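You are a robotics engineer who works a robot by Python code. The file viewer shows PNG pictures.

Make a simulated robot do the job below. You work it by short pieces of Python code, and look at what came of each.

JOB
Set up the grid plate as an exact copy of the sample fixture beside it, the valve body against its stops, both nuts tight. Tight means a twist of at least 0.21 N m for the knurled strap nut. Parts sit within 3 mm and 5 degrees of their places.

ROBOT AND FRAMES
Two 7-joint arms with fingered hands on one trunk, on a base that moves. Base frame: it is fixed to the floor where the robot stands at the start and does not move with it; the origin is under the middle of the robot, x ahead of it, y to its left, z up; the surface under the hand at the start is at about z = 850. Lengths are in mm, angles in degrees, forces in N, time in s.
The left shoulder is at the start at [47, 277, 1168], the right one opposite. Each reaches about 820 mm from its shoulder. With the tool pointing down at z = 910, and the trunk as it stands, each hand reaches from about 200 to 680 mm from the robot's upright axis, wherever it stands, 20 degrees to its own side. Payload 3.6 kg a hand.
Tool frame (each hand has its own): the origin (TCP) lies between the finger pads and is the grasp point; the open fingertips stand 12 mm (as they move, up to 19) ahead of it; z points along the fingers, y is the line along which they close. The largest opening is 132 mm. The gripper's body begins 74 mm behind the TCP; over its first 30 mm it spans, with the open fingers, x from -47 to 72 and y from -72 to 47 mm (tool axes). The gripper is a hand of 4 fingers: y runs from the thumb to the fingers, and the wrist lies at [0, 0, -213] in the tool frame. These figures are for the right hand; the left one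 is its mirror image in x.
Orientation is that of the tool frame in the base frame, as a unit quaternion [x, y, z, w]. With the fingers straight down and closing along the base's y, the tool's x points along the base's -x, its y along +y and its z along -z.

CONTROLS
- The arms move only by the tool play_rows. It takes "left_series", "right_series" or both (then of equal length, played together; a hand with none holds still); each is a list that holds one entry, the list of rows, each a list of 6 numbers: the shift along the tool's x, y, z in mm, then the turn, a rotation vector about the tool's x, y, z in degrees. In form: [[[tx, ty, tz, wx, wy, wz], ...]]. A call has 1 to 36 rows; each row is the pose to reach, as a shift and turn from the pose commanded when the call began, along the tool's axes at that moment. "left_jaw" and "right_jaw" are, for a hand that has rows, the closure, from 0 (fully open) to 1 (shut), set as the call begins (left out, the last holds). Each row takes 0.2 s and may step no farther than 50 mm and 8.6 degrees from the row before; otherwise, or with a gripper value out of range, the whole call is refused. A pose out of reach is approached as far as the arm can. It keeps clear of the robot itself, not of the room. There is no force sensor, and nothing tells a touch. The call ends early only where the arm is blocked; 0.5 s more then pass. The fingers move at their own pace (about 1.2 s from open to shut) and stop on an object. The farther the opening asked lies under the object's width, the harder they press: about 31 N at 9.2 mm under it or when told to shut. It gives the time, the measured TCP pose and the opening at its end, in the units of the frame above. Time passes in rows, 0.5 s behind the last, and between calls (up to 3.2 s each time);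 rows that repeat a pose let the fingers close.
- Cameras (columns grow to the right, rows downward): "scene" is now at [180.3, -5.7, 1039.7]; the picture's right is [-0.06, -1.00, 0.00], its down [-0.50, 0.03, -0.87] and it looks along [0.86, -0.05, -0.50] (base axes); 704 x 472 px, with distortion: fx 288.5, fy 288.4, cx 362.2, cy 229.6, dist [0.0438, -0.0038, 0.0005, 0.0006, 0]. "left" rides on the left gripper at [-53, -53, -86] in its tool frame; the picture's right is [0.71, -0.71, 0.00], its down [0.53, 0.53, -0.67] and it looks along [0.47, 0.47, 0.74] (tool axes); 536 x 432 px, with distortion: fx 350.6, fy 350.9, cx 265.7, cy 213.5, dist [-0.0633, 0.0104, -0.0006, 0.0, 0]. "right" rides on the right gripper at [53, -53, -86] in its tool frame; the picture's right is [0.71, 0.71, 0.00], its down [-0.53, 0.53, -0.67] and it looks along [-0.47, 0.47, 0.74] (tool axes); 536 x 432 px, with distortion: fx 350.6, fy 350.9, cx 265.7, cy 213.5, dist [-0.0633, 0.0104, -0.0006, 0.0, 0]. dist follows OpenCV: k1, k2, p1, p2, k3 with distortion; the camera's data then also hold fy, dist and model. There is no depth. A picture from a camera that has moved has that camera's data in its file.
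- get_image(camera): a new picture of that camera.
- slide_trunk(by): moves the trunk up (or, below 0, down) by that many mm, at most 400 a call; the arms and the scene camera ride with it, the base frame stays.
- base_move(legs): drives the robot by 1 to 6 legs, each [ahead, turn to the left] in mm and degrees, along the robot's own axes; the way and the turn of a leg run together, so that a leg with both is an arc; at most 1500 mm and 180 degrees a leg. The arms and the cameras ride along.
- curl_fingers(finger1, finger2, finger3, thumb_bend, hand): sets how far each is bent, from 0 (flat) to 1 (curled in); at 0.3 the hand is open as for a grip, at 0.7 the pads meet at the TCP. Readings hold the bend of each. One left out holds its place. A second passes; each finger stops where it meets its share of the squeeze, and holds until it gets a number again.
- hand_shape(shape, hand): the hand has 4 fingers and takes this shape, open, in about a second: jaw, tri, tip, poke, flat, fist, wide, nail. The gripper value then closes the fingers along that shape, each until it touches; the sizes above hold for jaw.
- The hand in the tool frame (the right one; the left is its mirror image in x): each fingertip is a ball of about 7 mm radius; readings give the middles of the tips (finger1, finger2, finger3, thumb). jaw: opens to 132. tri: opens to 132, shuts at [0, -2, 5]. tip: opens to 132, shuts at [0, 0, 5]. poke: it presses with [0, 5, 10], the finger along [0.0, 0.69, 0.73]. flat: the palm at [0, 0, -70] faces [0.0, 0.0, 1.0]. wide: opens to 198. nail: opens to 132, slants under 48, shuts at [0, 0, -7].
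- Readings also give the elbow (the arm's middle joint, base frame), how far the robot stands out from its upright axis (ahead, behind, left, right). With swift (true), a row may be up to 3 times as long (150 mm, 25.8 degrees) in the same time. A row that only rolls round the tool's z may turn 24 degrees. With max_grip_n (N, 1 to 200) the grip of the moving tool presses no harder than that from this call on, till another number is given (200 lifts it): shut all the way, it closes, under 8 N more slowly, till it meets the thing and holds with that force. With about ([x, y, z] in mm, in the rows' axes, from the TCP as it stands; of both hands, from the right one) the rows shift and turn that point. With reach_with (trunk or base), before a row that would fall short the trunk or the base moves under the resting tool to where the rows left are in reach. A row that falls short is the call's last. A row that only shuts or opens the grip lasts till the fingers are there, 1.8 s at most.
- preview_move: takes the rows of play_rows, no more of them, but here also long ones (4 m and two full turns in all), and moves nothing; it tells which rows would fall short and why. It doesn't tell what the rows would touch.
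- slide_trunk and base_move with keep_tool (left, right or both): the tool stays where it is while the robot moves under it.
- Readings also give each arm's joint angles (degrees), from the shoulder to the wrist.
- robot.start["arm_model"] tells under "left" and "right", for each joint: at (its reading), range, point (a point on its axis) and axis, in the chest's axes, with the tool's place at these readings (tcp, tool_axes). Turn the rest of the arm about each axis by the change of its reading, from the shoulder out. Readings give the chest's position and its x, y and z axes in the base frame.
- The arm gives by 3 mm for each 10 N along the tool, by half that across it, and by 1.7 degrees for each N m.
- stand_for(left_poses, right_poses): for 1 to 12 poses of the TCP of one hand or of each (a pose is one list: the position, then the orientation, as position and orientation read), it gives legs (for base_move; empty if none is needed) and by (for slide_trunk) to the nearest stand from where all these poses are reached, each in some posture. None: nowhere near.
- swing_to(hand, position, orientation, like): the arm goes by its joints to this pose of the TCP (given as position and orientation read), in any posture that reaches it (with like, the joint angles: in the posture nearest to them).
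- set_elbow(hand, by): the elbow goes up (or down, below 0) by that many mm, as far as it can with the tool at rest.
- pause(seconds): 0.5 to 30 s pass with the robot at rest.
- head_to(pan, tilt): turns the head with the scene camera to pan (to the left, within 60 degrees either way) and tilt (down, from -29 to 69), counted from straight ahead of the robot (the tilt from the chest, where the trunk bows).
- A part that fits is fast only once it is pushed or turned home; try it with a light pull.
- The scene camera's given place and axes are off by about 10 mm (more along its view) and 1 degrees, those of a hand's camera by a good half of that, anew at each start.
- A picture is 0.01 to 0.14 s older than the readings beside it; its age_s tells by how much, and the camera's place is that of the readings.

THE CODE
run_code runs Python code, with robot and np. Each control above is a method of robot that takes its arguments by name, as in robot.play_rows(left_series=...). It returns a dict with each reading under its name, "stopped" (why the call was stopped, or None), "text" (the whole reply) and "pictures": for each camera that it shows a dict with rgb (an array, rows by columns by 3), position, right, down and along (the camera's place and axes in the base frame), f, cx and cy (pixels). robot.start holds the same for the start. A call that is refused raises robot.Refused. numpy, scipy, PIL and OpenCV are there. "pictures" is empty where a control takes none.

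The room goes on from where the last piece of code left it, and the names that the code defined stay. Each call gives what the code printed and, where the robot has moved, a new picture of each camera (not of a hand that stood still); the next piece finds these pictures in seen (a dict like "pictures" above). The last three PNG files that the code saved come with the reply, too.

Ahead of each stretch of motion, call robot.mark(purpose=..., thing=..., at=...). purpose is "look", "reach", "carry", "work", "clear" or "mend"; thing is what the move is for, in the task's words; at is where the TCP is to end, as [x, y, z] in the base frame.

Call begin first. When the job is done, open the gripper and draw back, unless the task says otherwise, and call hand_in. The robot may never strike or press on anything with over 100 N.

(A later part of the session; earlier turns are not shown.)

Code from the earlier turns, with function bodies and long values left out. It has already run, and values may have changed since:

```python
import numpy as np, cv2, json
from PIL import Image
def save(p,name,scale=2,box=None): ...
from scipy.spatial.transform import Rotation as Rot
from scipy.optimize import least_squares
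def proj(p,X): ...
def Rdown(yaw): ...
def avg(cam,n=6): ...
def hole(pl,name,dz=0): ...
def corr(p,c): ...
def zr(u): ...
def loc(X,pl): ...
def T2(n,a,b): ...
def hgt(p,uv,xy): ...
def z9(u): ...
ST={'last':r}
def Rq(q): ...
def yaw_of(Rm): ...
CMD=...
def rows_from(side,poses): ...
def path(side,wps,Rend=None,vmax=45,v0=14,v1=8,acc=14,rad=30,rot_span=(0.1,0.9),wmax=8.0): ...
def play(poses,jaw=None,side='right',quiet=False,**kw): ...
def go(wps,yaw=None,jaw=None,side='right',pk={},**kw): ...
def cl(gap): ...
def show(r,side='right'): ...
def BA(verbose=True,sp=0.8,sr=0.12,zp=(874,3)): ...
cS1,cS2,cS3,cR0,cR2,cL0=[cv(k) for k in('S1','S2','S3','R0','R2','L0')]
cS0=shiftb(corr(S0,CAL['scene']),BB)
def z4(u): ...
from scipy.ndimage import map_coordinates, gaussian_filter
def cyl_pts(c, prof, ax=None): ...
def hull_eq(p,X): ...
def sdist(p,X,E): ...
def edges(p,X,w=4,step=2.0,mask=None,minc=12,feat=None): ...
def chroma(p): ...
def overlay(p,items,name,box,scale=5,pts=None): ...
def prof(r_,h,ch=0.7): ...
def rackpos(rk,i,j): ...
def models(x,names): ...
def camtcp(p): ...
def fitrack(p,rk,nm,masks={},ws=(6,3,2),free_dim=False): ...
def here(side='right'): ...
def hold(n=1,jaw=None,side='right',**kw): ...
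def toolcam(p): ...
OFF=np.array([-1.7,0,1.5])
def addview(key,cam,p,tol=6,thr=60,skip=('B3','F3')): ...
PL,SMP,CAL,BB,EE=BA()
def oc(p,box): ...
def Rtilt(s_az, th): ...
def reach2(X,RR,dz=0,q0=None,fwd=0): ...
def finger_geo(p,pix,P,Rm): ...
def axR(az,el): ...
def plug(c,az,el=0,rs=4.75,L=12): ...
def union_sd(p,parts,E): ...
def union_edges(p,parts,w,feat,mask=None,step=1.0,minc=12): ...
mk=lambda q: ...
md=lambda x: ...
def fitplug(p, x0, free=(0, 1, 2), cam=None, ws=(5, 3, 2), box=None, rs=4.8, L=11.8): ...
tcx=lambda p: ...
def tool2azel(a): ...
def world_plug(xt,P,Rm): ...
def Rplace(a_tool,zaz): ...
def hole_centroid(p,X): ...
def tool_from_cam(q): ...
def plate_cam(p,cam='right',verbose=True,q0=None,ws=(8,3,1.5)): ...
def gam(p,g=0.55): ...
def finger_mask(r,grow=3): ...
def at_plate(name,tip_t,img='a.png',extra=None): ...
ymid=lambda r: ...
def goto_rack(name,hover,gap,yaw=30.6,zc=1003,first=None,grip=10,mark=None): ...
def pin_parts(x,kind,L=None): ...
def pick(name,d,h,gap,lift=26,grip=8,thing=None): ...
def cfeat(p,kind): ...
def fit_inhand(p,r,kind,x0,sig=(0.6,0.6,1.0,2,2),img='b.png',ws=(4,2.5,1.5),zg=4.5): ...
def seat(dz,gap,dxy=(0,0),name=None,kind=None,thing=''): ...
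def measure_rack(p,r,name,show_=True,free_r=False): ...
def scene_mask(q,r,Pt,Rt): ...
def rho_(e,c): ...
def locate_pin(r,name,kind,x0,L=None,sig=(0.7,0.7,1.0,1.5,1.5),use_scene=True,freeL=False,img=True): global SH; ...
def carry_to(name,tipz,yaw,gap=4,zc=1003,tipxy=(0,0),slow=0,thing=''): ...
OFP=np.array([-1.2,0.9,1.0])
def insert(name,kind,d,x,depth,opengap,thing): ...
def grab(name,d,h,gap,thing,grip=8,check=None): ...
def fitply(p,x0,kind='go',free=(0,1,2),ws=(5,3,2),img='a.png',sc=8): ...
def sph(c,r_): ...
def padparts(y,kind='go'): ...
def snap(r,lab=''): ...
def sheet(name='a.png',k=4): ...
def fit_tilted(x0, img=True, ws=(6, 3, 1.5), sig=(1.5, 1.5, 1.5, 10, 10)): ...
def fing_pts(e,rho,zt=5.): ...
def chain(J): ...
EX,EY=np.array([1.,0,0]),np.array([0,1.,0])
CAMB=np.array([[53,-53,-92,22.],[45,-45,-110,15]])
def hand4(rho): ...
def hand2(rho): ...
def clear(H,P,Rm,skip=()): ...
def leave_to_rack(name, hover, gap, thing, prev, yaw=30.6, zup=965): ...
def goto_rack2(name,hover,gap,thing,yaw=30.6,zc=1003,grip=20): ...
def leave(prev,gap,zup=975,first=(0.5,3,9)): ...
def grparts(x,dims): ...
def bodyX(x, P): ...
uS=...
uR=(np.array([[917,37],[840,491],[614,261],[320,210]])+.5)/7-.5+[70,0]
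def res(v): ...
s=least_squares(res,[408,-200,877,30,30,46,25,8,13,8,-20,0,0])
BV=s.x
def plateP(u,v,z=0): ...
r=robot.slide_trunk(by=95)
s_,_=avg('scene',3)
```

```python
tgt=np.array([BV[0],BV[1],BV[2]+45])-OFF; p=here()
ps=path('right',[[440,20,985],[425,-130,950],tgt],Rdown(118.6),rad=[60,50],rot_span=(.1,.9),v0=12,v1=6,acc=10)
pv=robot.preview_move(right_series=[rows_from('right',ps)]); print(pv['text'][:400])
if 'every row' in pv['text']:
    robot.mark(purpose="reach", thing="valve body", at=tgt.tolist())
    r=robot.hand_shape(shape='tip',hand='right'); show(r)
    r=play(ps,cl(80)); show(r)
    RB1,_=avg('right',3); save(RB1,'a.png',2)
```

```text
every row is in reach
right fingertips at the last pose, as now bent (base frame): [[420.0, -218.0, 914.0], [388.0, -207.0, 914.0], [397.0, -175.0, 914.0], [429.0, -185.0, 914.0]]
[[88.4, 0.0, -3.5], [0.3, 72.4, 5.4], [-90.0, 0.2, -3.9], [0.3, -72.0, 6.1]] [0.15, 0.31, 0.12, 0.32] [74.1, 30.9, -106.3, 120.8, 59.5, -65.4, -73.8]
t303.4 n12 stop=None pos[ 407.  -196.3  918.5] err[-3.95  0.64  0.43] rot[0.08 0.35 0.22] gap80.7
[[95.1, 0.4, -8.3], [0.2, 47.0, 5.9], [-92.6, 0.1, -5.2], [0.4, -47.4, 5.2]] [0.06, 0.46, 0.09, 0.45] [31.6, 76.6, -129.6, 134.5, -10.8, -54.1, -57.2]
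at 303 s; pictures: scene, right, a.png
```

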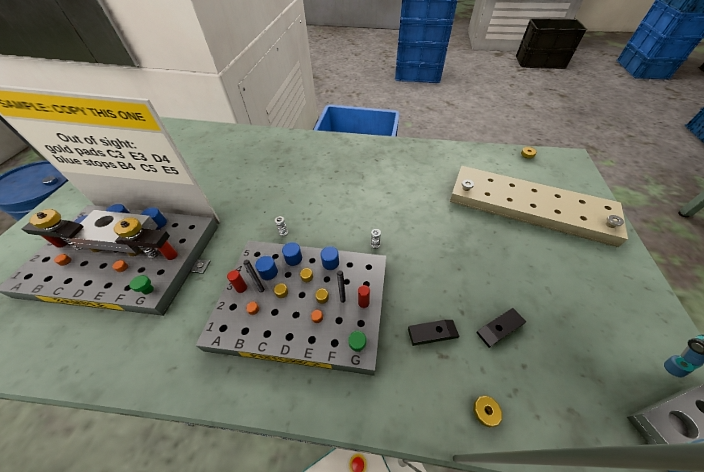

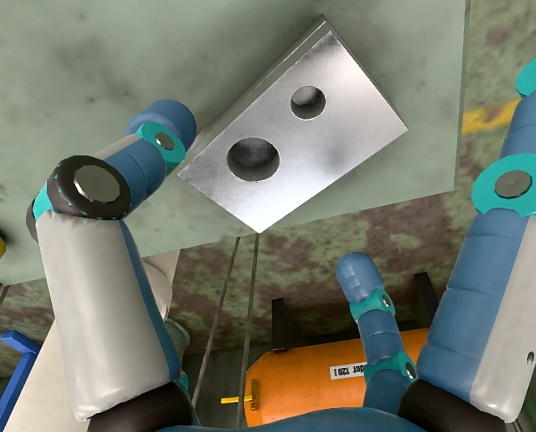

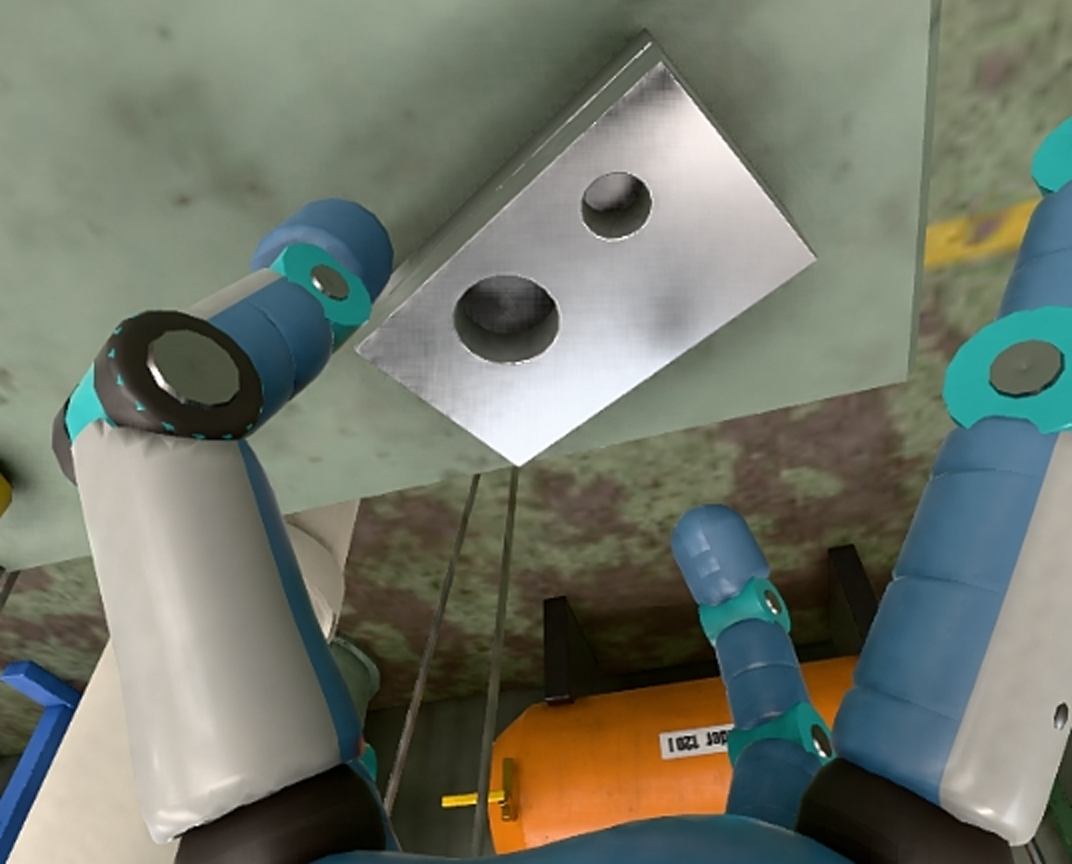

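```python
def curve_edges(p,curves,w,feat=None,mask=None,minc=8,sign=0):
    # curves: list of (n,3) point arrays; returns indices, edge points and normals
    g=p['rgb'].astype(float) if feat is None else feat[...,None].astype(float)
    U=[proj(p,c) for c in curves]; N=[]
    for u in U:
        t=np.gradient(u,axis=0); n=np.c_[t[:,1],-t[:,0]]; N.append(n/np.linalg.norm(n,axis=1,keepdims=True))
    U=np.vstack(U); N=np.vstack(N); o=np.arange(-w-1,w+1.01,.25); L=U[:,None]+o[None,:,None]*N[:,None]
    v=np.stack([map_coordinates(g[...,k],[L[...,1],L[...,0]],order=1,mode='constant',cval=np.nan) for k in range(g.shape[2])],-1)
    dv=v[:,8:]-v[:,:-8]; gr=np.linalg.norm(dv,axis=-1)/np.sqrt(g.shape[2]) if sign==0 else sign*dv.mean(-1)
    oo=o[4:-4]; gr=np.nan_to_num(gr,nan=-1e3); j=gr.argmax(1); I=np.arange(len(j))
    good=(gr[I,j]>minc)&(j>0)&(j<len(oo)-1)&~np.isnan(v).any((1,2))
    ww=np.clip(gr-0.6*gr[I,j][:,None],0,None)*(np.abs(np.arange(len(oo))[None]-j[:,None])<=4); off=(ww*oo).sum(1)/np.maximum(ww.sum(1),1e-9)
    E=U+off[:,None]*N
    if mask is not None:
        H,W_=mask.shape; ii=np.clip(np.round(E).astype(int),0,[W_-1,H-1]); good&=mask[ii[:,1],ii[:,0]]==0
    idx=np.where(good)[0]; return idx,E[idx],N[idx]
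def fit_curves(views,model,x0,sig,ws=(6,3,1.5),minc=8,fs=.35,verbose=True):
    # views: list of (picture, mask, feat, sign); model(x,k) -> list of curves for view k
    x0=np.array(x0,float); x=x0.copy(); sig=np.array(sig,float)
    for w in ws:
        D=[curve_edges(v[0],model(x,k),w,v[2] if len(v)>2 else None,v[1],minc,v[3] if len(v)>3 else 0) for k,v in enumerate(views)]
        def f(x):
            e=[rho_(((proj(v[0],np.vstack(model(x,k))[D[k][0]]).reshape(-1,2)-D[k][1])*D[k][2]).sum(1),fs)*.6 for k,v in enumerate(views) if len(D[k][0])]
            return np.r_[np.concatenate(e),(x-x0)/sig]
        s=least_squares(f,x); x=s.x
    if verbose: print('fit',x,'n',[len(d[0]) for d in D],'med',(np.median(np.abs(s.fun[:-len(x)]))/.6*fs).round(2))
    return x,D
def draw(p,curves,name,box,scale,pts=None,g=.7):
    im=cv2.resize(gam(p,g)['rgb'][box[1]:box[3],box[0]:box[2]],None,fx=scale,fy=scale,interpolation=cv2.INTER_CUBIC).copy()
    tf=lambda uv:((np.array(uv).reshape(-1,2)-box[:2]+.5)*scale-.5)
    for c in curves: cv2.polylines(im,[(tf(proj(p,c))*16).astype(np.int32)],False,(0,255,0),1,cv2.LINE_AA,4)
    if pts is not None:
        for u in tf(pts): cv2.circle(im,(int(round(u[0])),int(round(u[1]))),2,(255,0,255),-1)
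    Image.fromarray(im).save(name)
seg=lambda a,b,n=30,m=.04:np.array(a,float)+(np.array(b,float)-a)*np.linspace(m,1-m,n)[:,None]
def circ(c,r_,n=36,a0=0,a1=360):
    t=np.radians(np.linspace(a0,a1,n)); return np.array(c,float)+np.c_[r_*np.cos(t),r_*np.sin(t),0*t]
def body_top(A,B): return [seg([A,B,0],[-A,B,0]),seg([-A,B,0],[-A,-B,0],45),seg([-A,-B,0],[A,-B,0]),seg([A,-B,0],[A,B,0],45)]
qB=corr(RB1,CAL['right']); Pt,Rt=tool_from_cam(qB); print(Pt,Pt-here())
uv=np.array([[660,62],[817,259],[518,468],[355,350],[645,29]])/2-.25
s=least_squares(lambda v:np.r_[(proj(qB,bodyX(v[:4],[[v[4],-v[5],0],[-v[4],-v[5],0],[-v[4],v[5],0],[v[4],v[5],0],[v[4],-v[5],-v[6]]]))-uv).ravel(),(v[2]-875)/1.],BV[:7]); print(s.x,s.fun.round(1))
def mB(v,k=0): return [bodyX(v[:4],c) for c in body_top(v[4],v[5])+[circ([v[6],v[7],0],v[8]),circ([v[9],v[10],0],v[11])]]
xB,D=fit_curves([(qB,None)],mB,np.r_[s.x[:6],7.6,12.7,12,11.7,-23,7],[5,5,1,5,2,2,2,2,2,2,2,2],ws=(3,2,1.5))
draw(qB,mB(xB),'a.png',(160,0,420,250),4,D[0][1])
```

```text
[ 406.26 -197.15  919.24] [-4.68 -0.21  1.18]
[ 404.59 -202.01  875.     28.48   27.77   45.93   23.75] [ 0.5 -0.3 -0.2  0.2  0.3 -0.6 -0.3  0.5 -0.3  0.2 -0. ]
fit [ 404.83 -201.94  875.02   28.41   27.96   45.92    7.93   14.02   12.07   12.07  -22.17    7.18] n [221] med 0.09
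at 303 s; pictures: a.png
```

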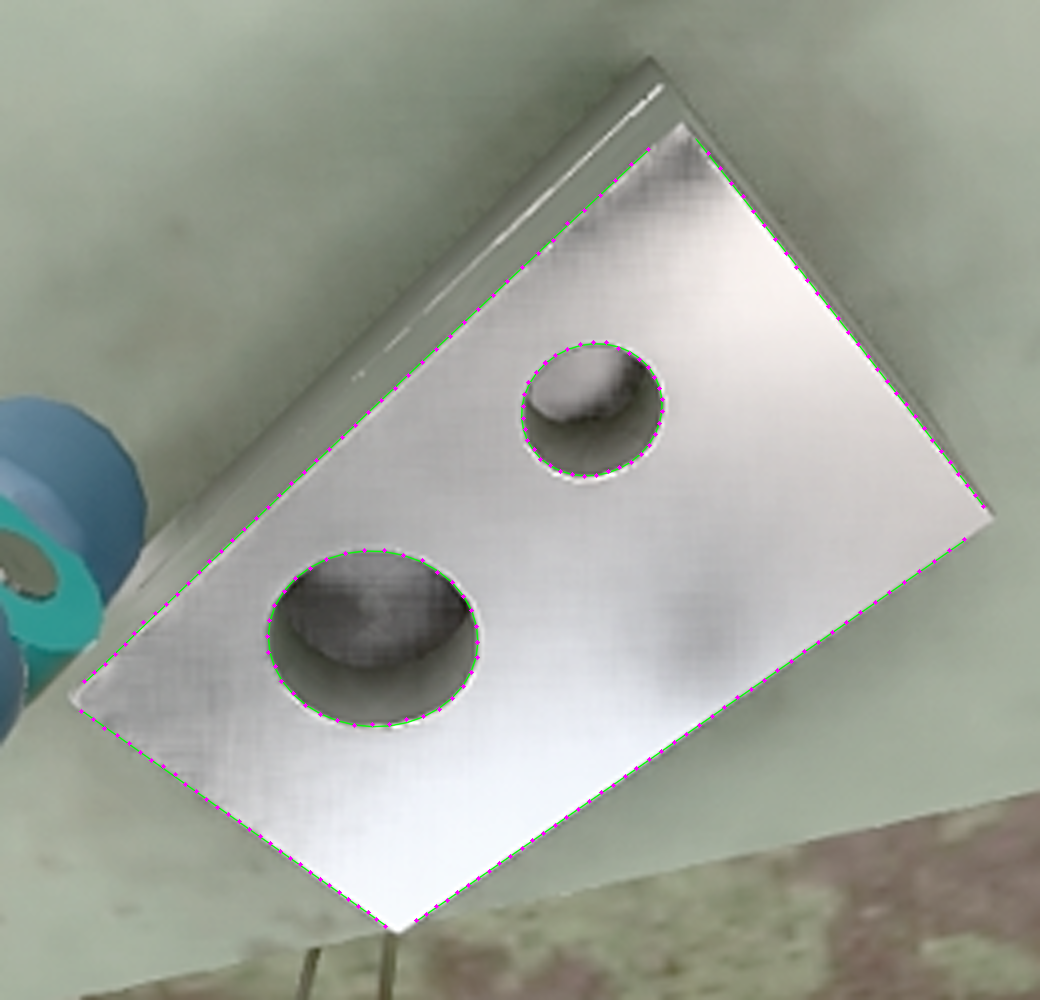

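```python
BD=dict(A=28.,B=46.,H=24.,big=(8,14,12.05),sm=(12,-22.1,7.15))
c=bodyX(xB[:4],[[0,-0.3,-4]])[0]; tgt=here()+(c-Pt); Rn=Rdown(90+xB[3])
robot.mark(purpose="reach", thing="valve body", at=tgt.tolist())
r=play(path('right',[tgt+[0,0,25],tgt],Rn,vmax=20,v0=10,v1=4,acc=5)); show(r)
def body_in_tool(x0,img='a.png',ws=(6,3,1.5),sig=(3,3,3,5,5,5),p=None,r=None):
    # x: centre of top face in the tool frame, then rotation vector (deg) from the nominal hold
    if p is None: p,_=avg('right',2)
    tc=toolcam(p); im=p['rgb'].astype(int)
    fm=cv2.dilate(((im[...,2]>im[...,0]+25)).astype(np.uint8),np.ones((5,5),np.uint8))|finger_mask(r or ST['last'],3)
    def md(x,k=0):
        Rb=Rot.from_rotvec(x[3:6],degrees=True).as_matrix()@RB0
        return [c@Rb.T+x[:3] for c in body_top(28,46)+[circ([8,14,0],12.05),circ([12,-22.1,0],7.15)]]
    x,D=fit_curves([(tc,fm)],md,x0,sig,ws=ws)
    if img: draw(tc,md(x),img,(120,30,480,380),2.6,D[0][1])
    return x
RB0=np.array([[0,-1,0],[-1,0,0],[0,0,-1.]])   # body a -> tool -y, body b -> tool -x
print(Rn.T@Rot.from_euler('z',xB[3],degrees=True).as_matrix())
xT=body_in_tool([0,0,-4,0,0,0])
```

```text
t304.6 n5 stop=None pos[ 406.7 -199.8  870. ] err[-2.96  2.19  0.16] rot[-0.06 -0.1  -0.01] gap80.7
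[[95.1, 0.4, -8.3], [0.2, 47.0, 5.9], [-92.6, 0.1, -5.2], [0.4, -47.4, 5.2]] [0.06, 0.46, 0.09, 0.45] [25.0, 71.1, -123.2, 124.4, -10.5, -51.0, -56.2]
[[ 0. -1.  0.]
 [-1. -0.  0.]
 [ 0.  0. -1.]]
fit [ 0.37  1.62 -3.83  0.06 -0.07 -0.14] n [197] med 0.1
at 305 s; pictures: scene, right, a.png
```

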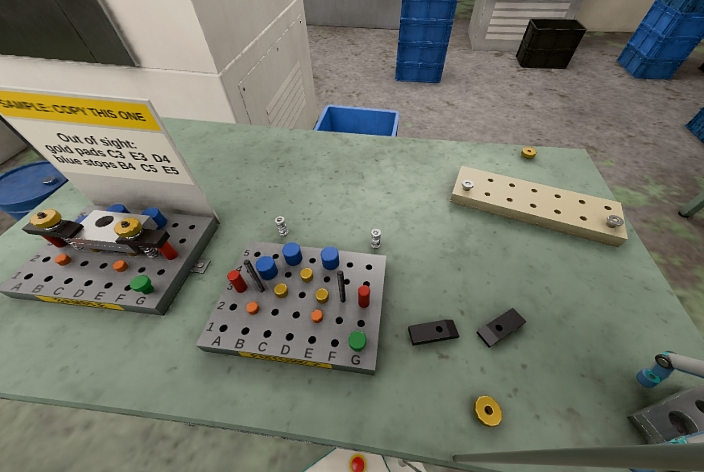

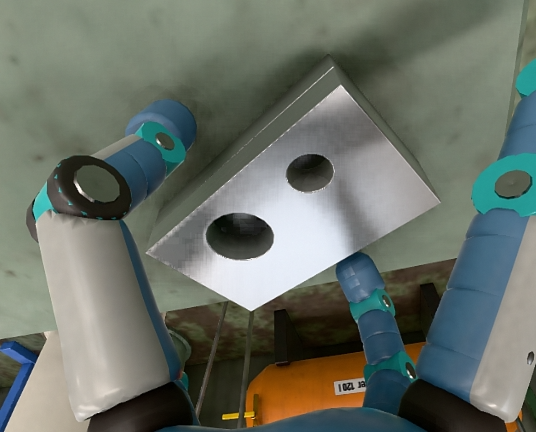

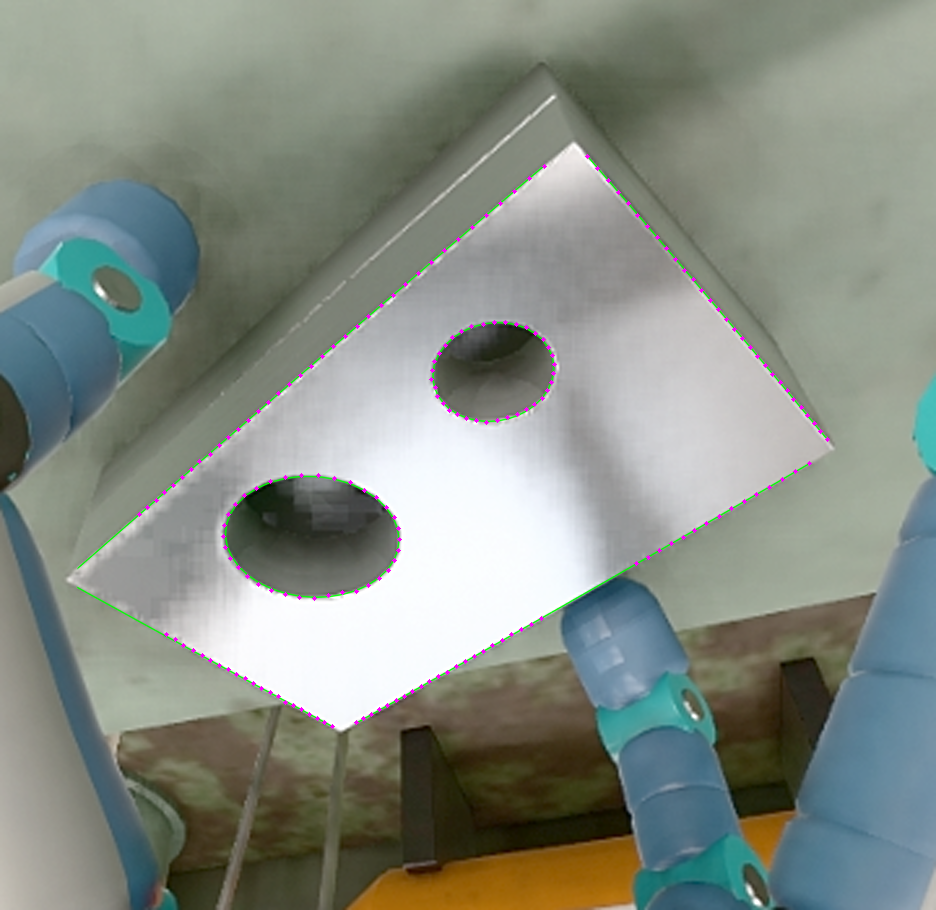

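```python
Rm=CMD['right'][1]; p=here()+Rm@[0.5,1.4,0]
r=play([(p,Rm)]*3,cl(42),max_grip_n=28); show(r)
t=np.array(r['right_fingertips'])
if t[1,1]-t[3,1]>68: r=hold(1,cl(42)); show(r)
robot.mark(purpose="carry", thing="valve body", at=(p+[0,0,18]).tolist())
r=play([(p+[0,0,z],Rm) for z in (3,9,18)]); show(r)
xT=body_in_tool([0,0,-5,0,0,0],ws=(9,4,2,1.5))
```

```text
t305.7 n3 stop=None pos[ 404.7 -204.1  869.9] err[-3.97 -1.    0.06] rot[-0.06 -0.1  -0.01] gap51.9
[[88.3, 0.6, -3.4], [0.3, 31.6, 3.6], [-87.7, 0.3, -1.4], [0.1, -30.7, 4.1]] [0.13, 0.55, 0.14, 0.54] [24.6, 71.1, -123.2, 124.2, -10.9, -50.9, -56.0]
t306.8 n3 stop=None pos[ 406.3 -202.   888.8] err[-2.37  1.1   0.96] rot[ 0.04 -0.16 -0.01] gap51.8
[[81.9, 0.3, 1.0], [0.1, 31.7, 6.0], [-80.1, 0.8, 2.0], [0.1, -30.7, 4.1]] [0.19, 0.55, 0.22, 0.54] [25.7, 73.9, -123.9, 128.1, -11.0, -52.0, -57.3]
fit [-1.03  1.34 -4.71  0.42 -0.2  -0.25] n [172] med 0.11
at 307 s; pictures: scene, right, a.png
```

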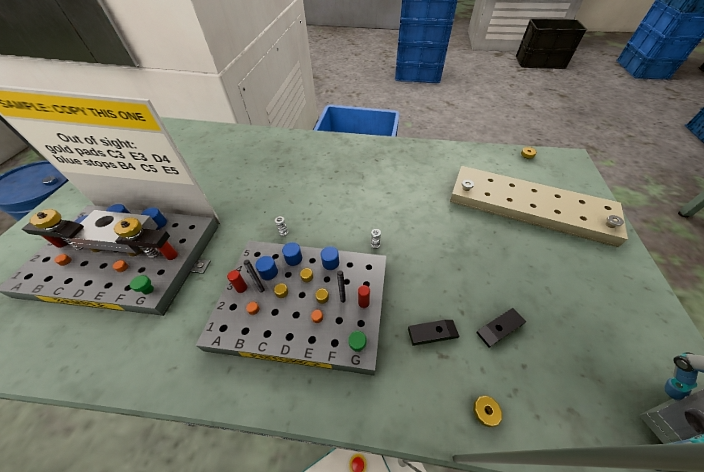

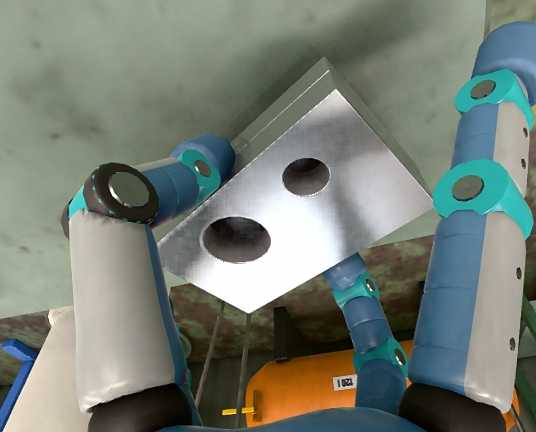

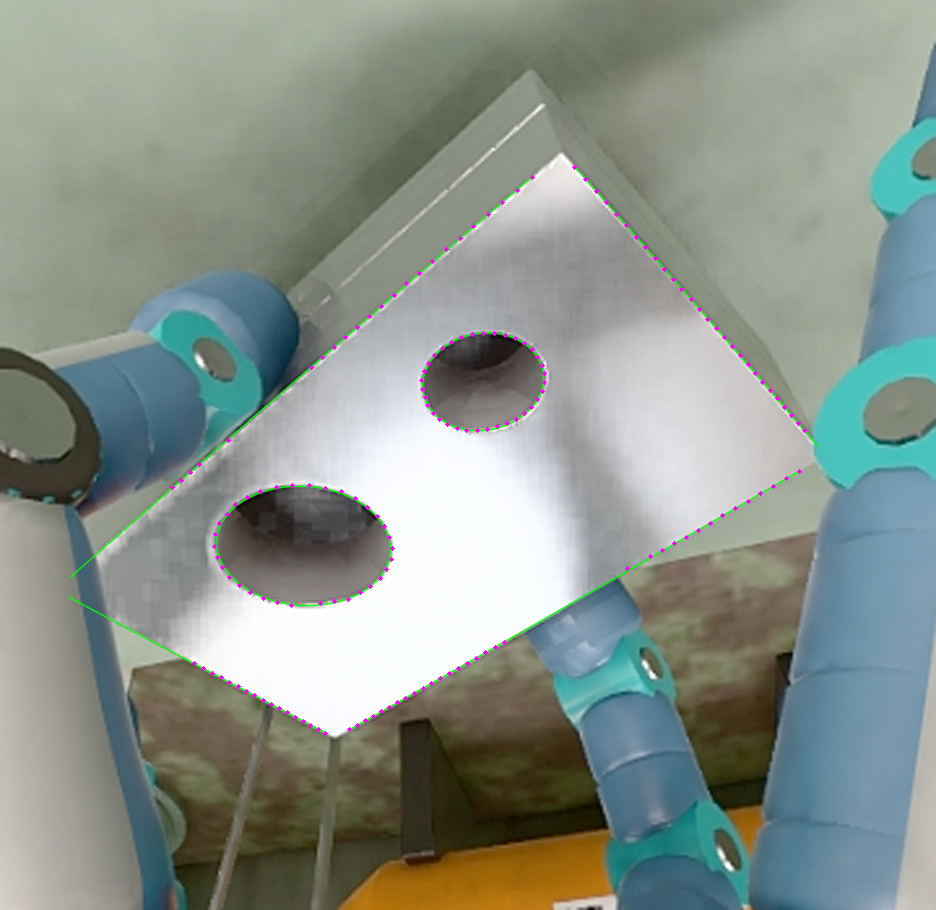

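```python
for i in range(2):
    r=robot.pause(seconds=0.7); print(r['time'],r['right_shape'],r['right_fingertips'],r['right_bend'])
ST['last']=r
xT=body_in_tool(xT,ws=(4,2,1.5))
```

```text
307.5 tip [[81.9, 0.3, 1.0], [0.1, 31.7, 6.0], [-76.6, -0.7, 2.9], [0.1, -30.7, 4.1]] [0.19, 0.55, 0.27, 0.54]
308.2 tip [[82.8, -0.3, 1.0], [0.1, 31.7, 6.0], [-75.4, 0.3, 4.4], [0.1, -30.7, 4.1]] [0.19, 0.55, 0.28, 0.54]
fit [-1.04  1.35 -4.69  0.43 -0.13 -0.25] n [173] med 0.11
at 308 s; pictures: scene, a.png
```

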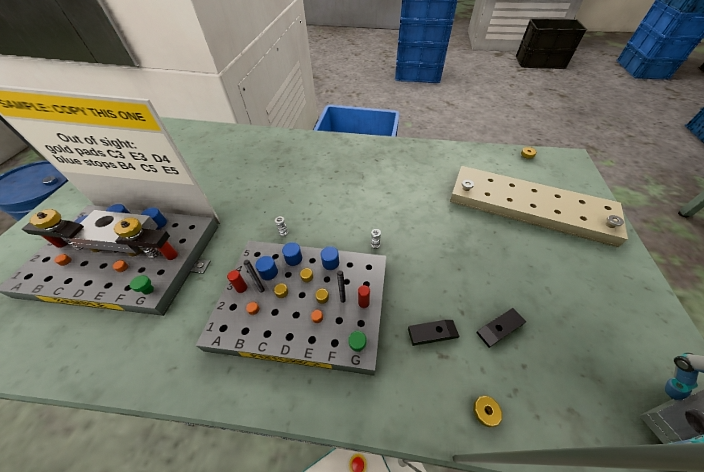

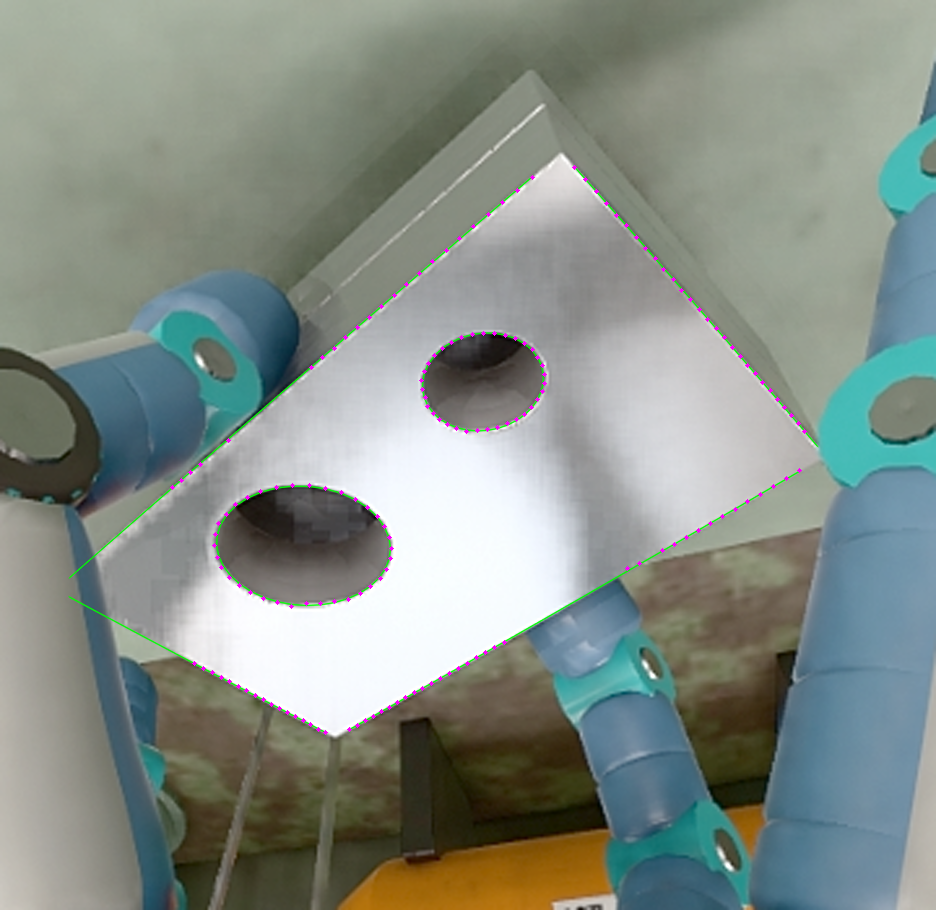

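```python
r=robot.curl_fingers(finger1=0.08,finger3=0.08,hand='right'); ST['last']=r; print(r['time'],r['right_shape'],r['right_fingertips'],r['right_bend'])
xT=body_in_tool(xT,ws=(4,2,1.5))
```

```text
309.1 fingers [[90.0, 0.2, -4.8], [0.1, 31.7, 6.0], [-94.3, 0.4, -9.1], [0.1, -30.7, 4.1]] [0.1, 0.55, 0.08, 0.54]
fit [-1.03  1.34 -4.71  0.42 -0.12 -0.26] n [175] med 0.11
at 309 s; pictures: scene, right, a.png
```

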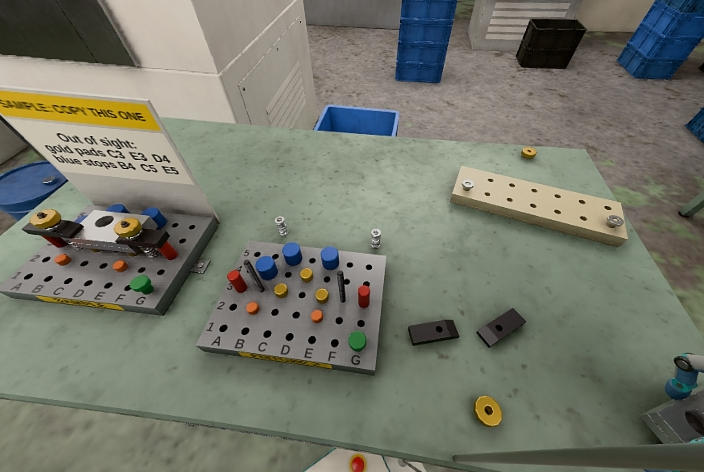

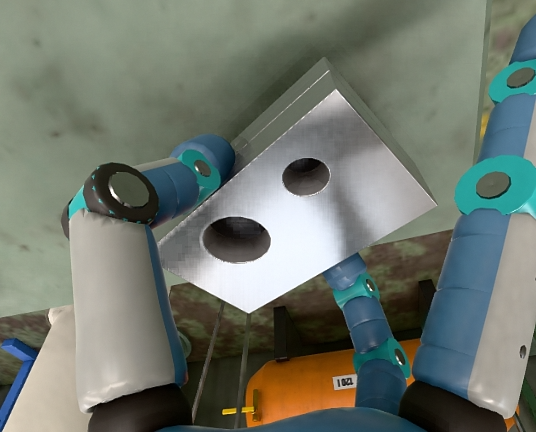

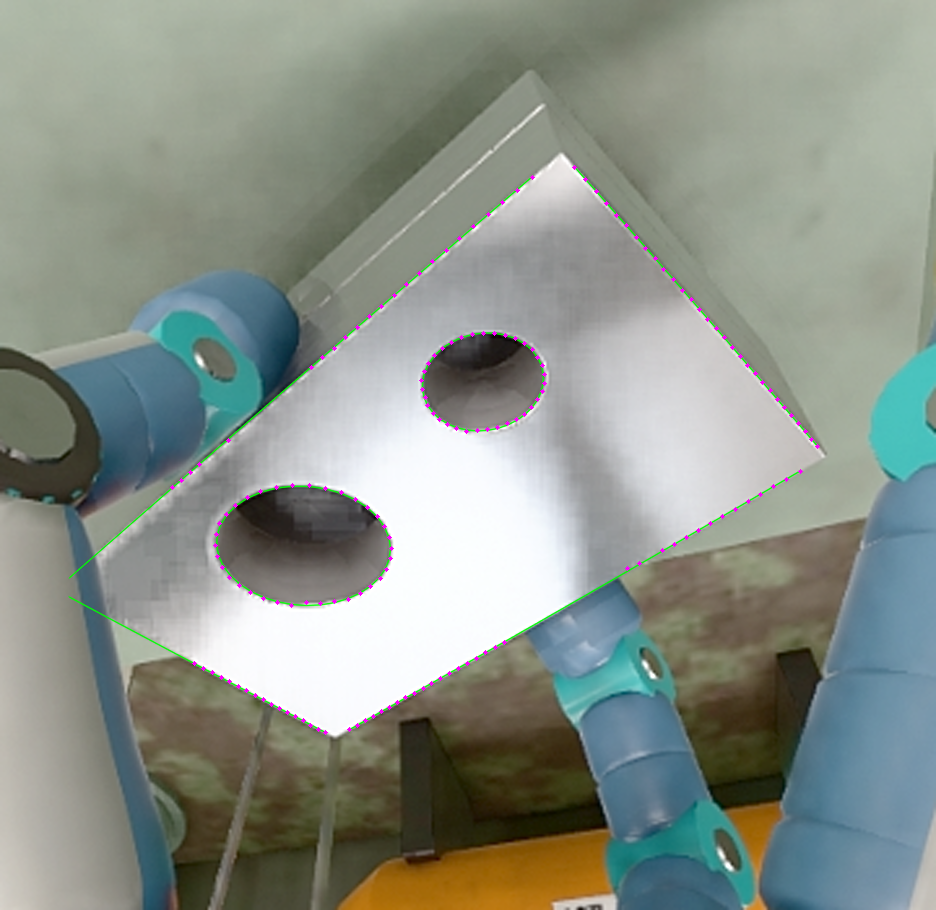

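```python
Rf=Rdown(90+PL[3]+0.25); cT=xT[:3].copy()
def tcp_for(u,v,ztop): return plateP(u,v,ztop)-Rf@cT-OFP
tgt=tcp_for(20,-1.5,26+7+24); top=tcp_for(23,-1,120); p=here()
ps=path('right',[[p[0]+4,p[1]+6,925],[480,-80,985],np.r_[top[0],top[1]-110,1000],np.r_[top[:2],1000],tgt],Rf,rad=[25,60,50,22],rot_span=(.15,.7),v0=6,v1=4,acc=6,vmax=38)
pv=robot.preview_move(right_series=[rows_from('right',ps)]); print(len(ps),pv['text'][:400])
SIDE=np.vstack([chain([(e*35+[0,0,-76],11),(e*69+[0,0,-47],10.5),(e*88+[0,0,-24],9.5),(e*93+[0,0,-7],8.3)]) for e in (EX,-EX)])
BODYP=np.array([[a,b,z,0.] for a in np.linspace(-46,46,12) for b in (-28,-14,0,14,28) for z in (19.3,-4.7)])
HB=np.vstack([SIDE,fing_pts(EY,31),fing_pts(-EY,31),CAMB,BODYP])
print([list(clear(HB,P+OFP,R_).items())[0] for P,R_ in ps[10:]])
if 'every row' in pv['text']:
    robot.mark(purpose="carry", thing="valve body", at=tgt.tolist())
    r=play(ps); show(r)
    RB2,_=avg('right',2); xT=body_in_tool(xT,ws=(4,2,1.5),p=RB2)
```

```text
21 every row is in reach
right fingertips at the last pose, as now bent (base frame): [[512.0, 167.0, 932.0], [478.0, 257.0, 922.0], [509.0, 352.0, 935.0], [541.0, 258.0, 923.0]]
[('F3', 60.4), ('F3', 47.8), ('F3', 35.9), ('F3', 32.3), ('F3', 32.6), ('F3', 32.4), ('F3', 16.8), ('F3', 8.6), ('F3', 8.8), ('F3', 9.0), ('C5', 7.0)]
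t313.8 n21 stop=None pos[509.9 257.8 927.2] err[-2.06  0.33  0.75] rot[-0.08  0.08  0.04] gap85.3
[[95.5, -0.3, -8.1], [0.1, 31.7, 6.0], [-94.3, 0.4, -9.1], [0.1, -30.7, 4.1]] [0.07, 0.55, 0.08, 0.54] [67.3, 24.0, -99.9, 87.2, 69.5, -60.1, -58.7]
fit [-1.07  1.13 -4.3   0.32 -0.25 -0.07] n [131] med 0.19
at 314 s; pictures: scene, right, a.png
```

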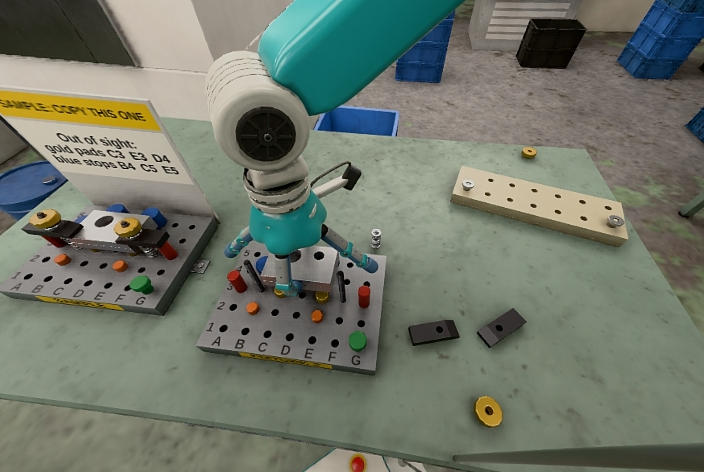

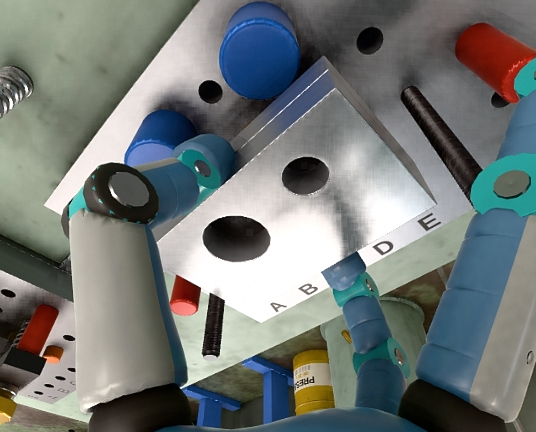

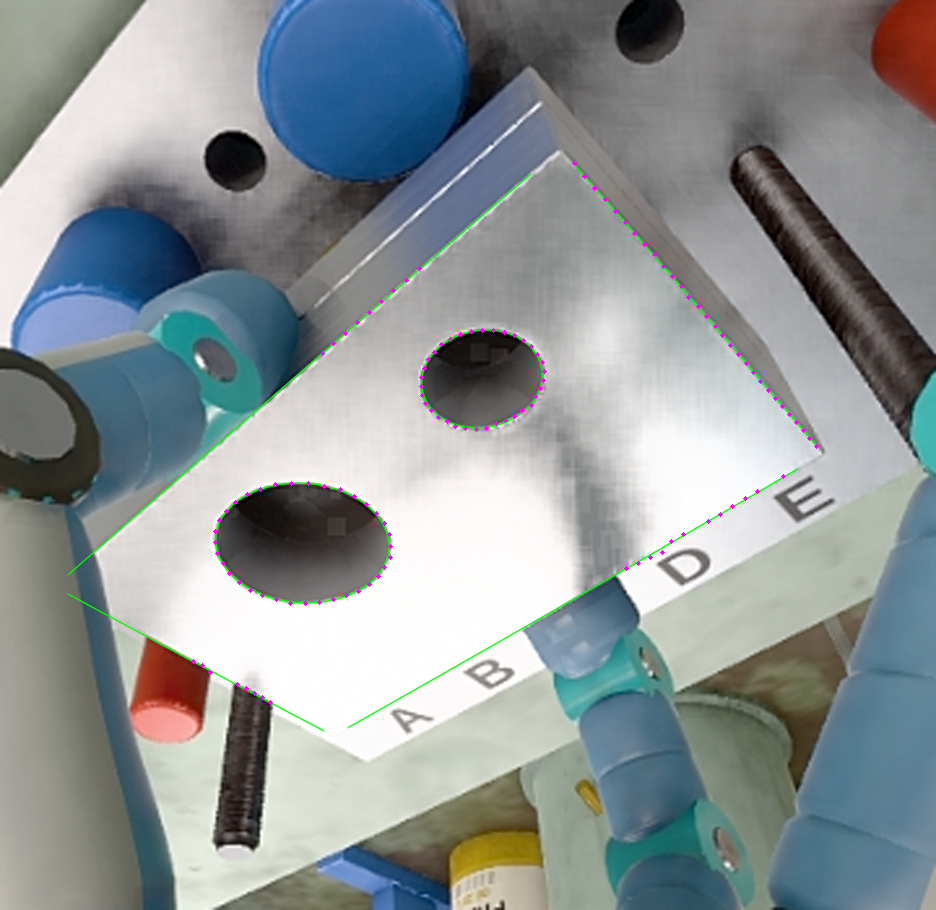

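```python
def toPl(X): 
    a=np.radians(PL[3]); d=np.array(X)-PL[:3]; return np.stack([d[...,0]*np.cos(a)+d[...,1]*np.sin(a),-d[...,0]*np.sin(a)+d[...,1]*np.cos(a),d[...,2]],-1)
def body_on_plate(p,xT,img=True):
    q,m=plate_cam(p); Pt,Rt=tool_from_cam(q); print(m)
    c=toPl(Pt+Rt@xT[:3]); Rb=Rt@Rot.from_rotvec(xT[3:6],degrees=True).as_matrix()@RB0
    e=Rot.from_matrix(Rot.from_euler('z',-PL[3],degrees=True).as_matrix()@Rb).as_rotvec(degrees=True)
    print('body top centre (u,v,z)',c,'rot',e,'tool-cmd',Pt-here())
    if img: draw(q,[circ(hole(PL,n,26),12.7) for n in ('E5','C5')]+[circ(hole(PL,n),5) for n in m]+[circ(hole(PL,n,38),7.2) for n in ('A3','G3')]+[circ(hole(PL,n,74),3.6) for n in ('B3','F3')]+[circ(hole(PL,n,0),4) for n in ('B3','F3')],'a.png',(100,0,536,370),2.6)
    return c,e,q
c,e,q=body_on_plate(RB2,xT)
```

```text
2 holes med 0.06 cam corr [-1.04 -1.06 -0.62  0.01 -0.11 -0.04] bias 0.26
['D5', 'F4']
body top centre (u,v,z) [20.83 -1.03 56.18] rot [ 0.27 -0.12  0.14] tool-cmd [-0.6   1.34  0.58]
at 314 s; pictures: a.png
```

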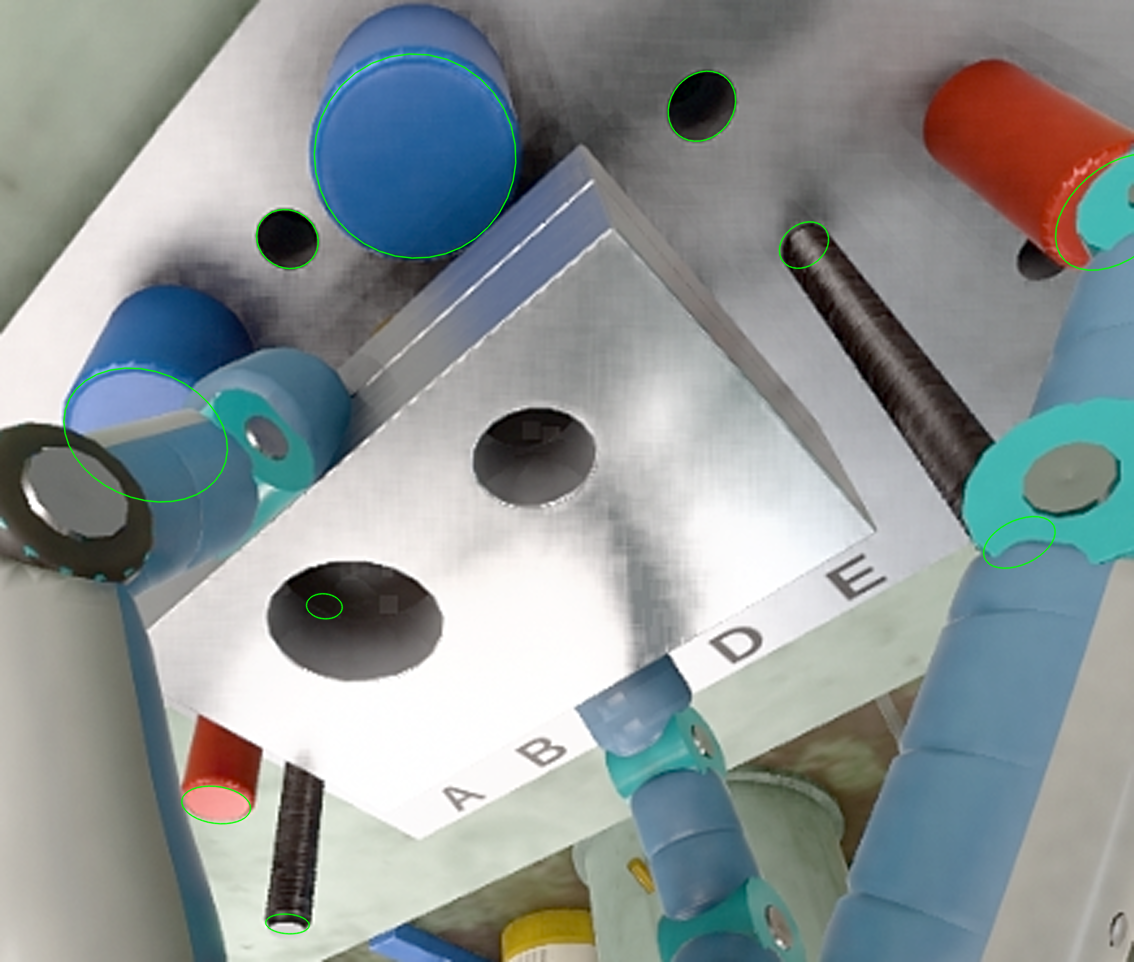

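```python
Rm=CMD['right'][1]; p0=here(); base=plateP(*c)
W=lambda u,v,z:(p0+plateP(u,v,z)-base,Rm)
robot.mark(purpose="carry", thing="valve body", at=W(19.6,1.6,35.6)[0].tolist())
r=play([W(17.8,-1.8,54),W(16.6,-2,50.5),W(16.5,-2,46),W(16.5,-2,41.5),W(16.5,-1.8,38.2),W(17,-1.2,36.8)]); show(r)
RB3,_=avg('right',2); xT=body_in_tool(xT,ws=(4,2,1.5),p=RB3,img=None); c,e,q=body_on_plate(RB3,xT)
```

```text
t315.2 n6 stop=None pos[507.7 257.2 908.4] err[-0.43 -0.04  1.33] rot[-0.24  0.08 -0.12] gap85.3
[[95.5, -0.3, -8.1], [0.1, 31.7, 6.0], [-94.3, 0.4, -9.1], [0.1, -30.7, 4.1]] [0.07, 0.55, 0.08, 0.54] [66.0, 21.9, -101.6, 84.0, 68.8, -58.0, -58.9]
fit [-1.08  1.11 -4.26  0.48 -0.19 -0.07] n [159] med 0.17
6 holes med 0.11 cam corr [-1.6   0.65  0.14 -0.01  0.1   0.02] bias 0.11
['A1', 'B1', 'D1', 'D5', 'E1', 'F4']
body top centre (u,v,z) [16.93 -1.09 37.14] rot [ 0.1  -0.18  0.21] tool-cmd [-0.7   1.44  0.97]
at 315 s; pictures: scene, right, a.png
```

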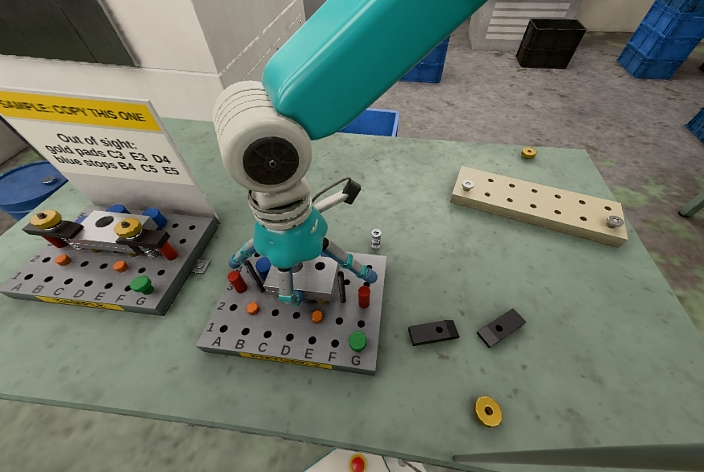

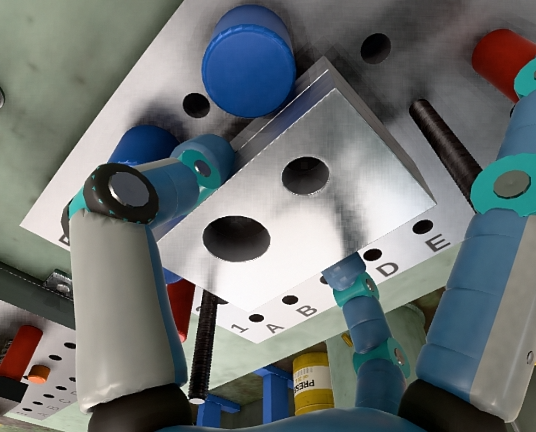

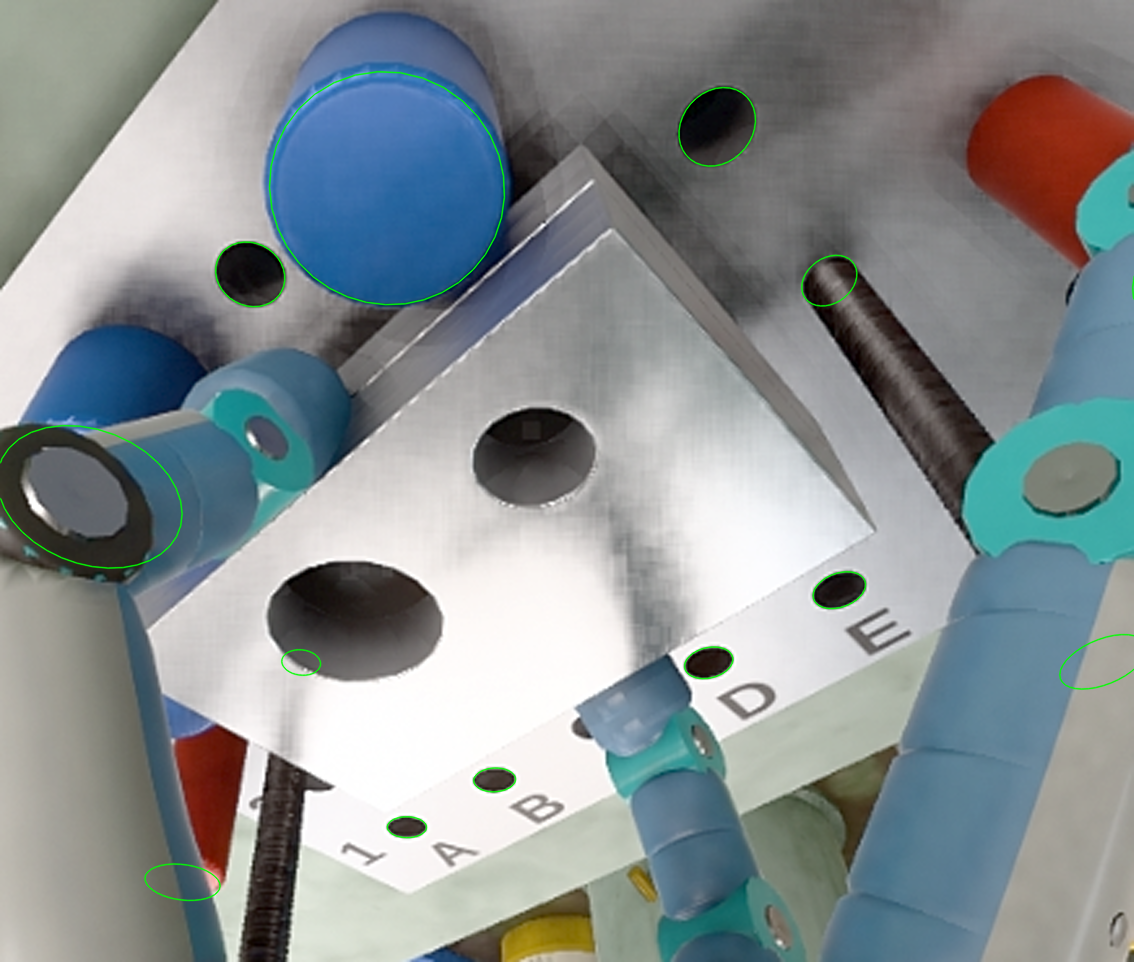

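```python
p0=here(); base=plateP(*c)
W=lambda u,v,z:(p0+plateP(u,v,z)-base,Rm)
robot.mark(purpose="work", thing="valve body", at=W(20,2,35.3)[0].tolist())
r=play([W(18.3,0.3,36.8),W(19.4,1.4,36.5),W(20.1,2.1,36.0),W(20.1,2.1,35.2)]); show(r)
RB4,_=avg('right',2); xT=body_in_tool(xT,ws=(4,2,1.5),p=RB4,img=None); c,e,q=body_on_plate(RB4,xT)
```

```text
t316.2 n4 stop=None pos[508.6 260.2 907.5] err[-2.66 -0.27  2.37] rot[-0.33  0.32 -0.12] gap84.9
[[95.5, -0.3, -8.1], [0.1, 31.7, 6.0], [-94.3, 0.4, -9.1], [-0.1, -29.8, 3.5]] [0.07, 0.55, 0.08, 0.55] [65.9, 21.6, -101.4, 82.7, 69.5, -57.8, -60.2]
fit [-0.91  1.49 -4.43  0.47 -0.21  0.03] n [156] med 0.19
6 holes med 0.12 cam corr [-1.53  0.21 -0.99 -0.03  0.07  0.04] bias 0.12
['A1', 'B1', 'D1', 'D5', 'E1', 'F4']
body top centre (u,v,z) [18.81  1.46 36.16] rot [ 0.09 -0.03  0.13] tool-cmd [-1.61  0.96  1.75]
at 316 s; pictures: scene, a.png
```

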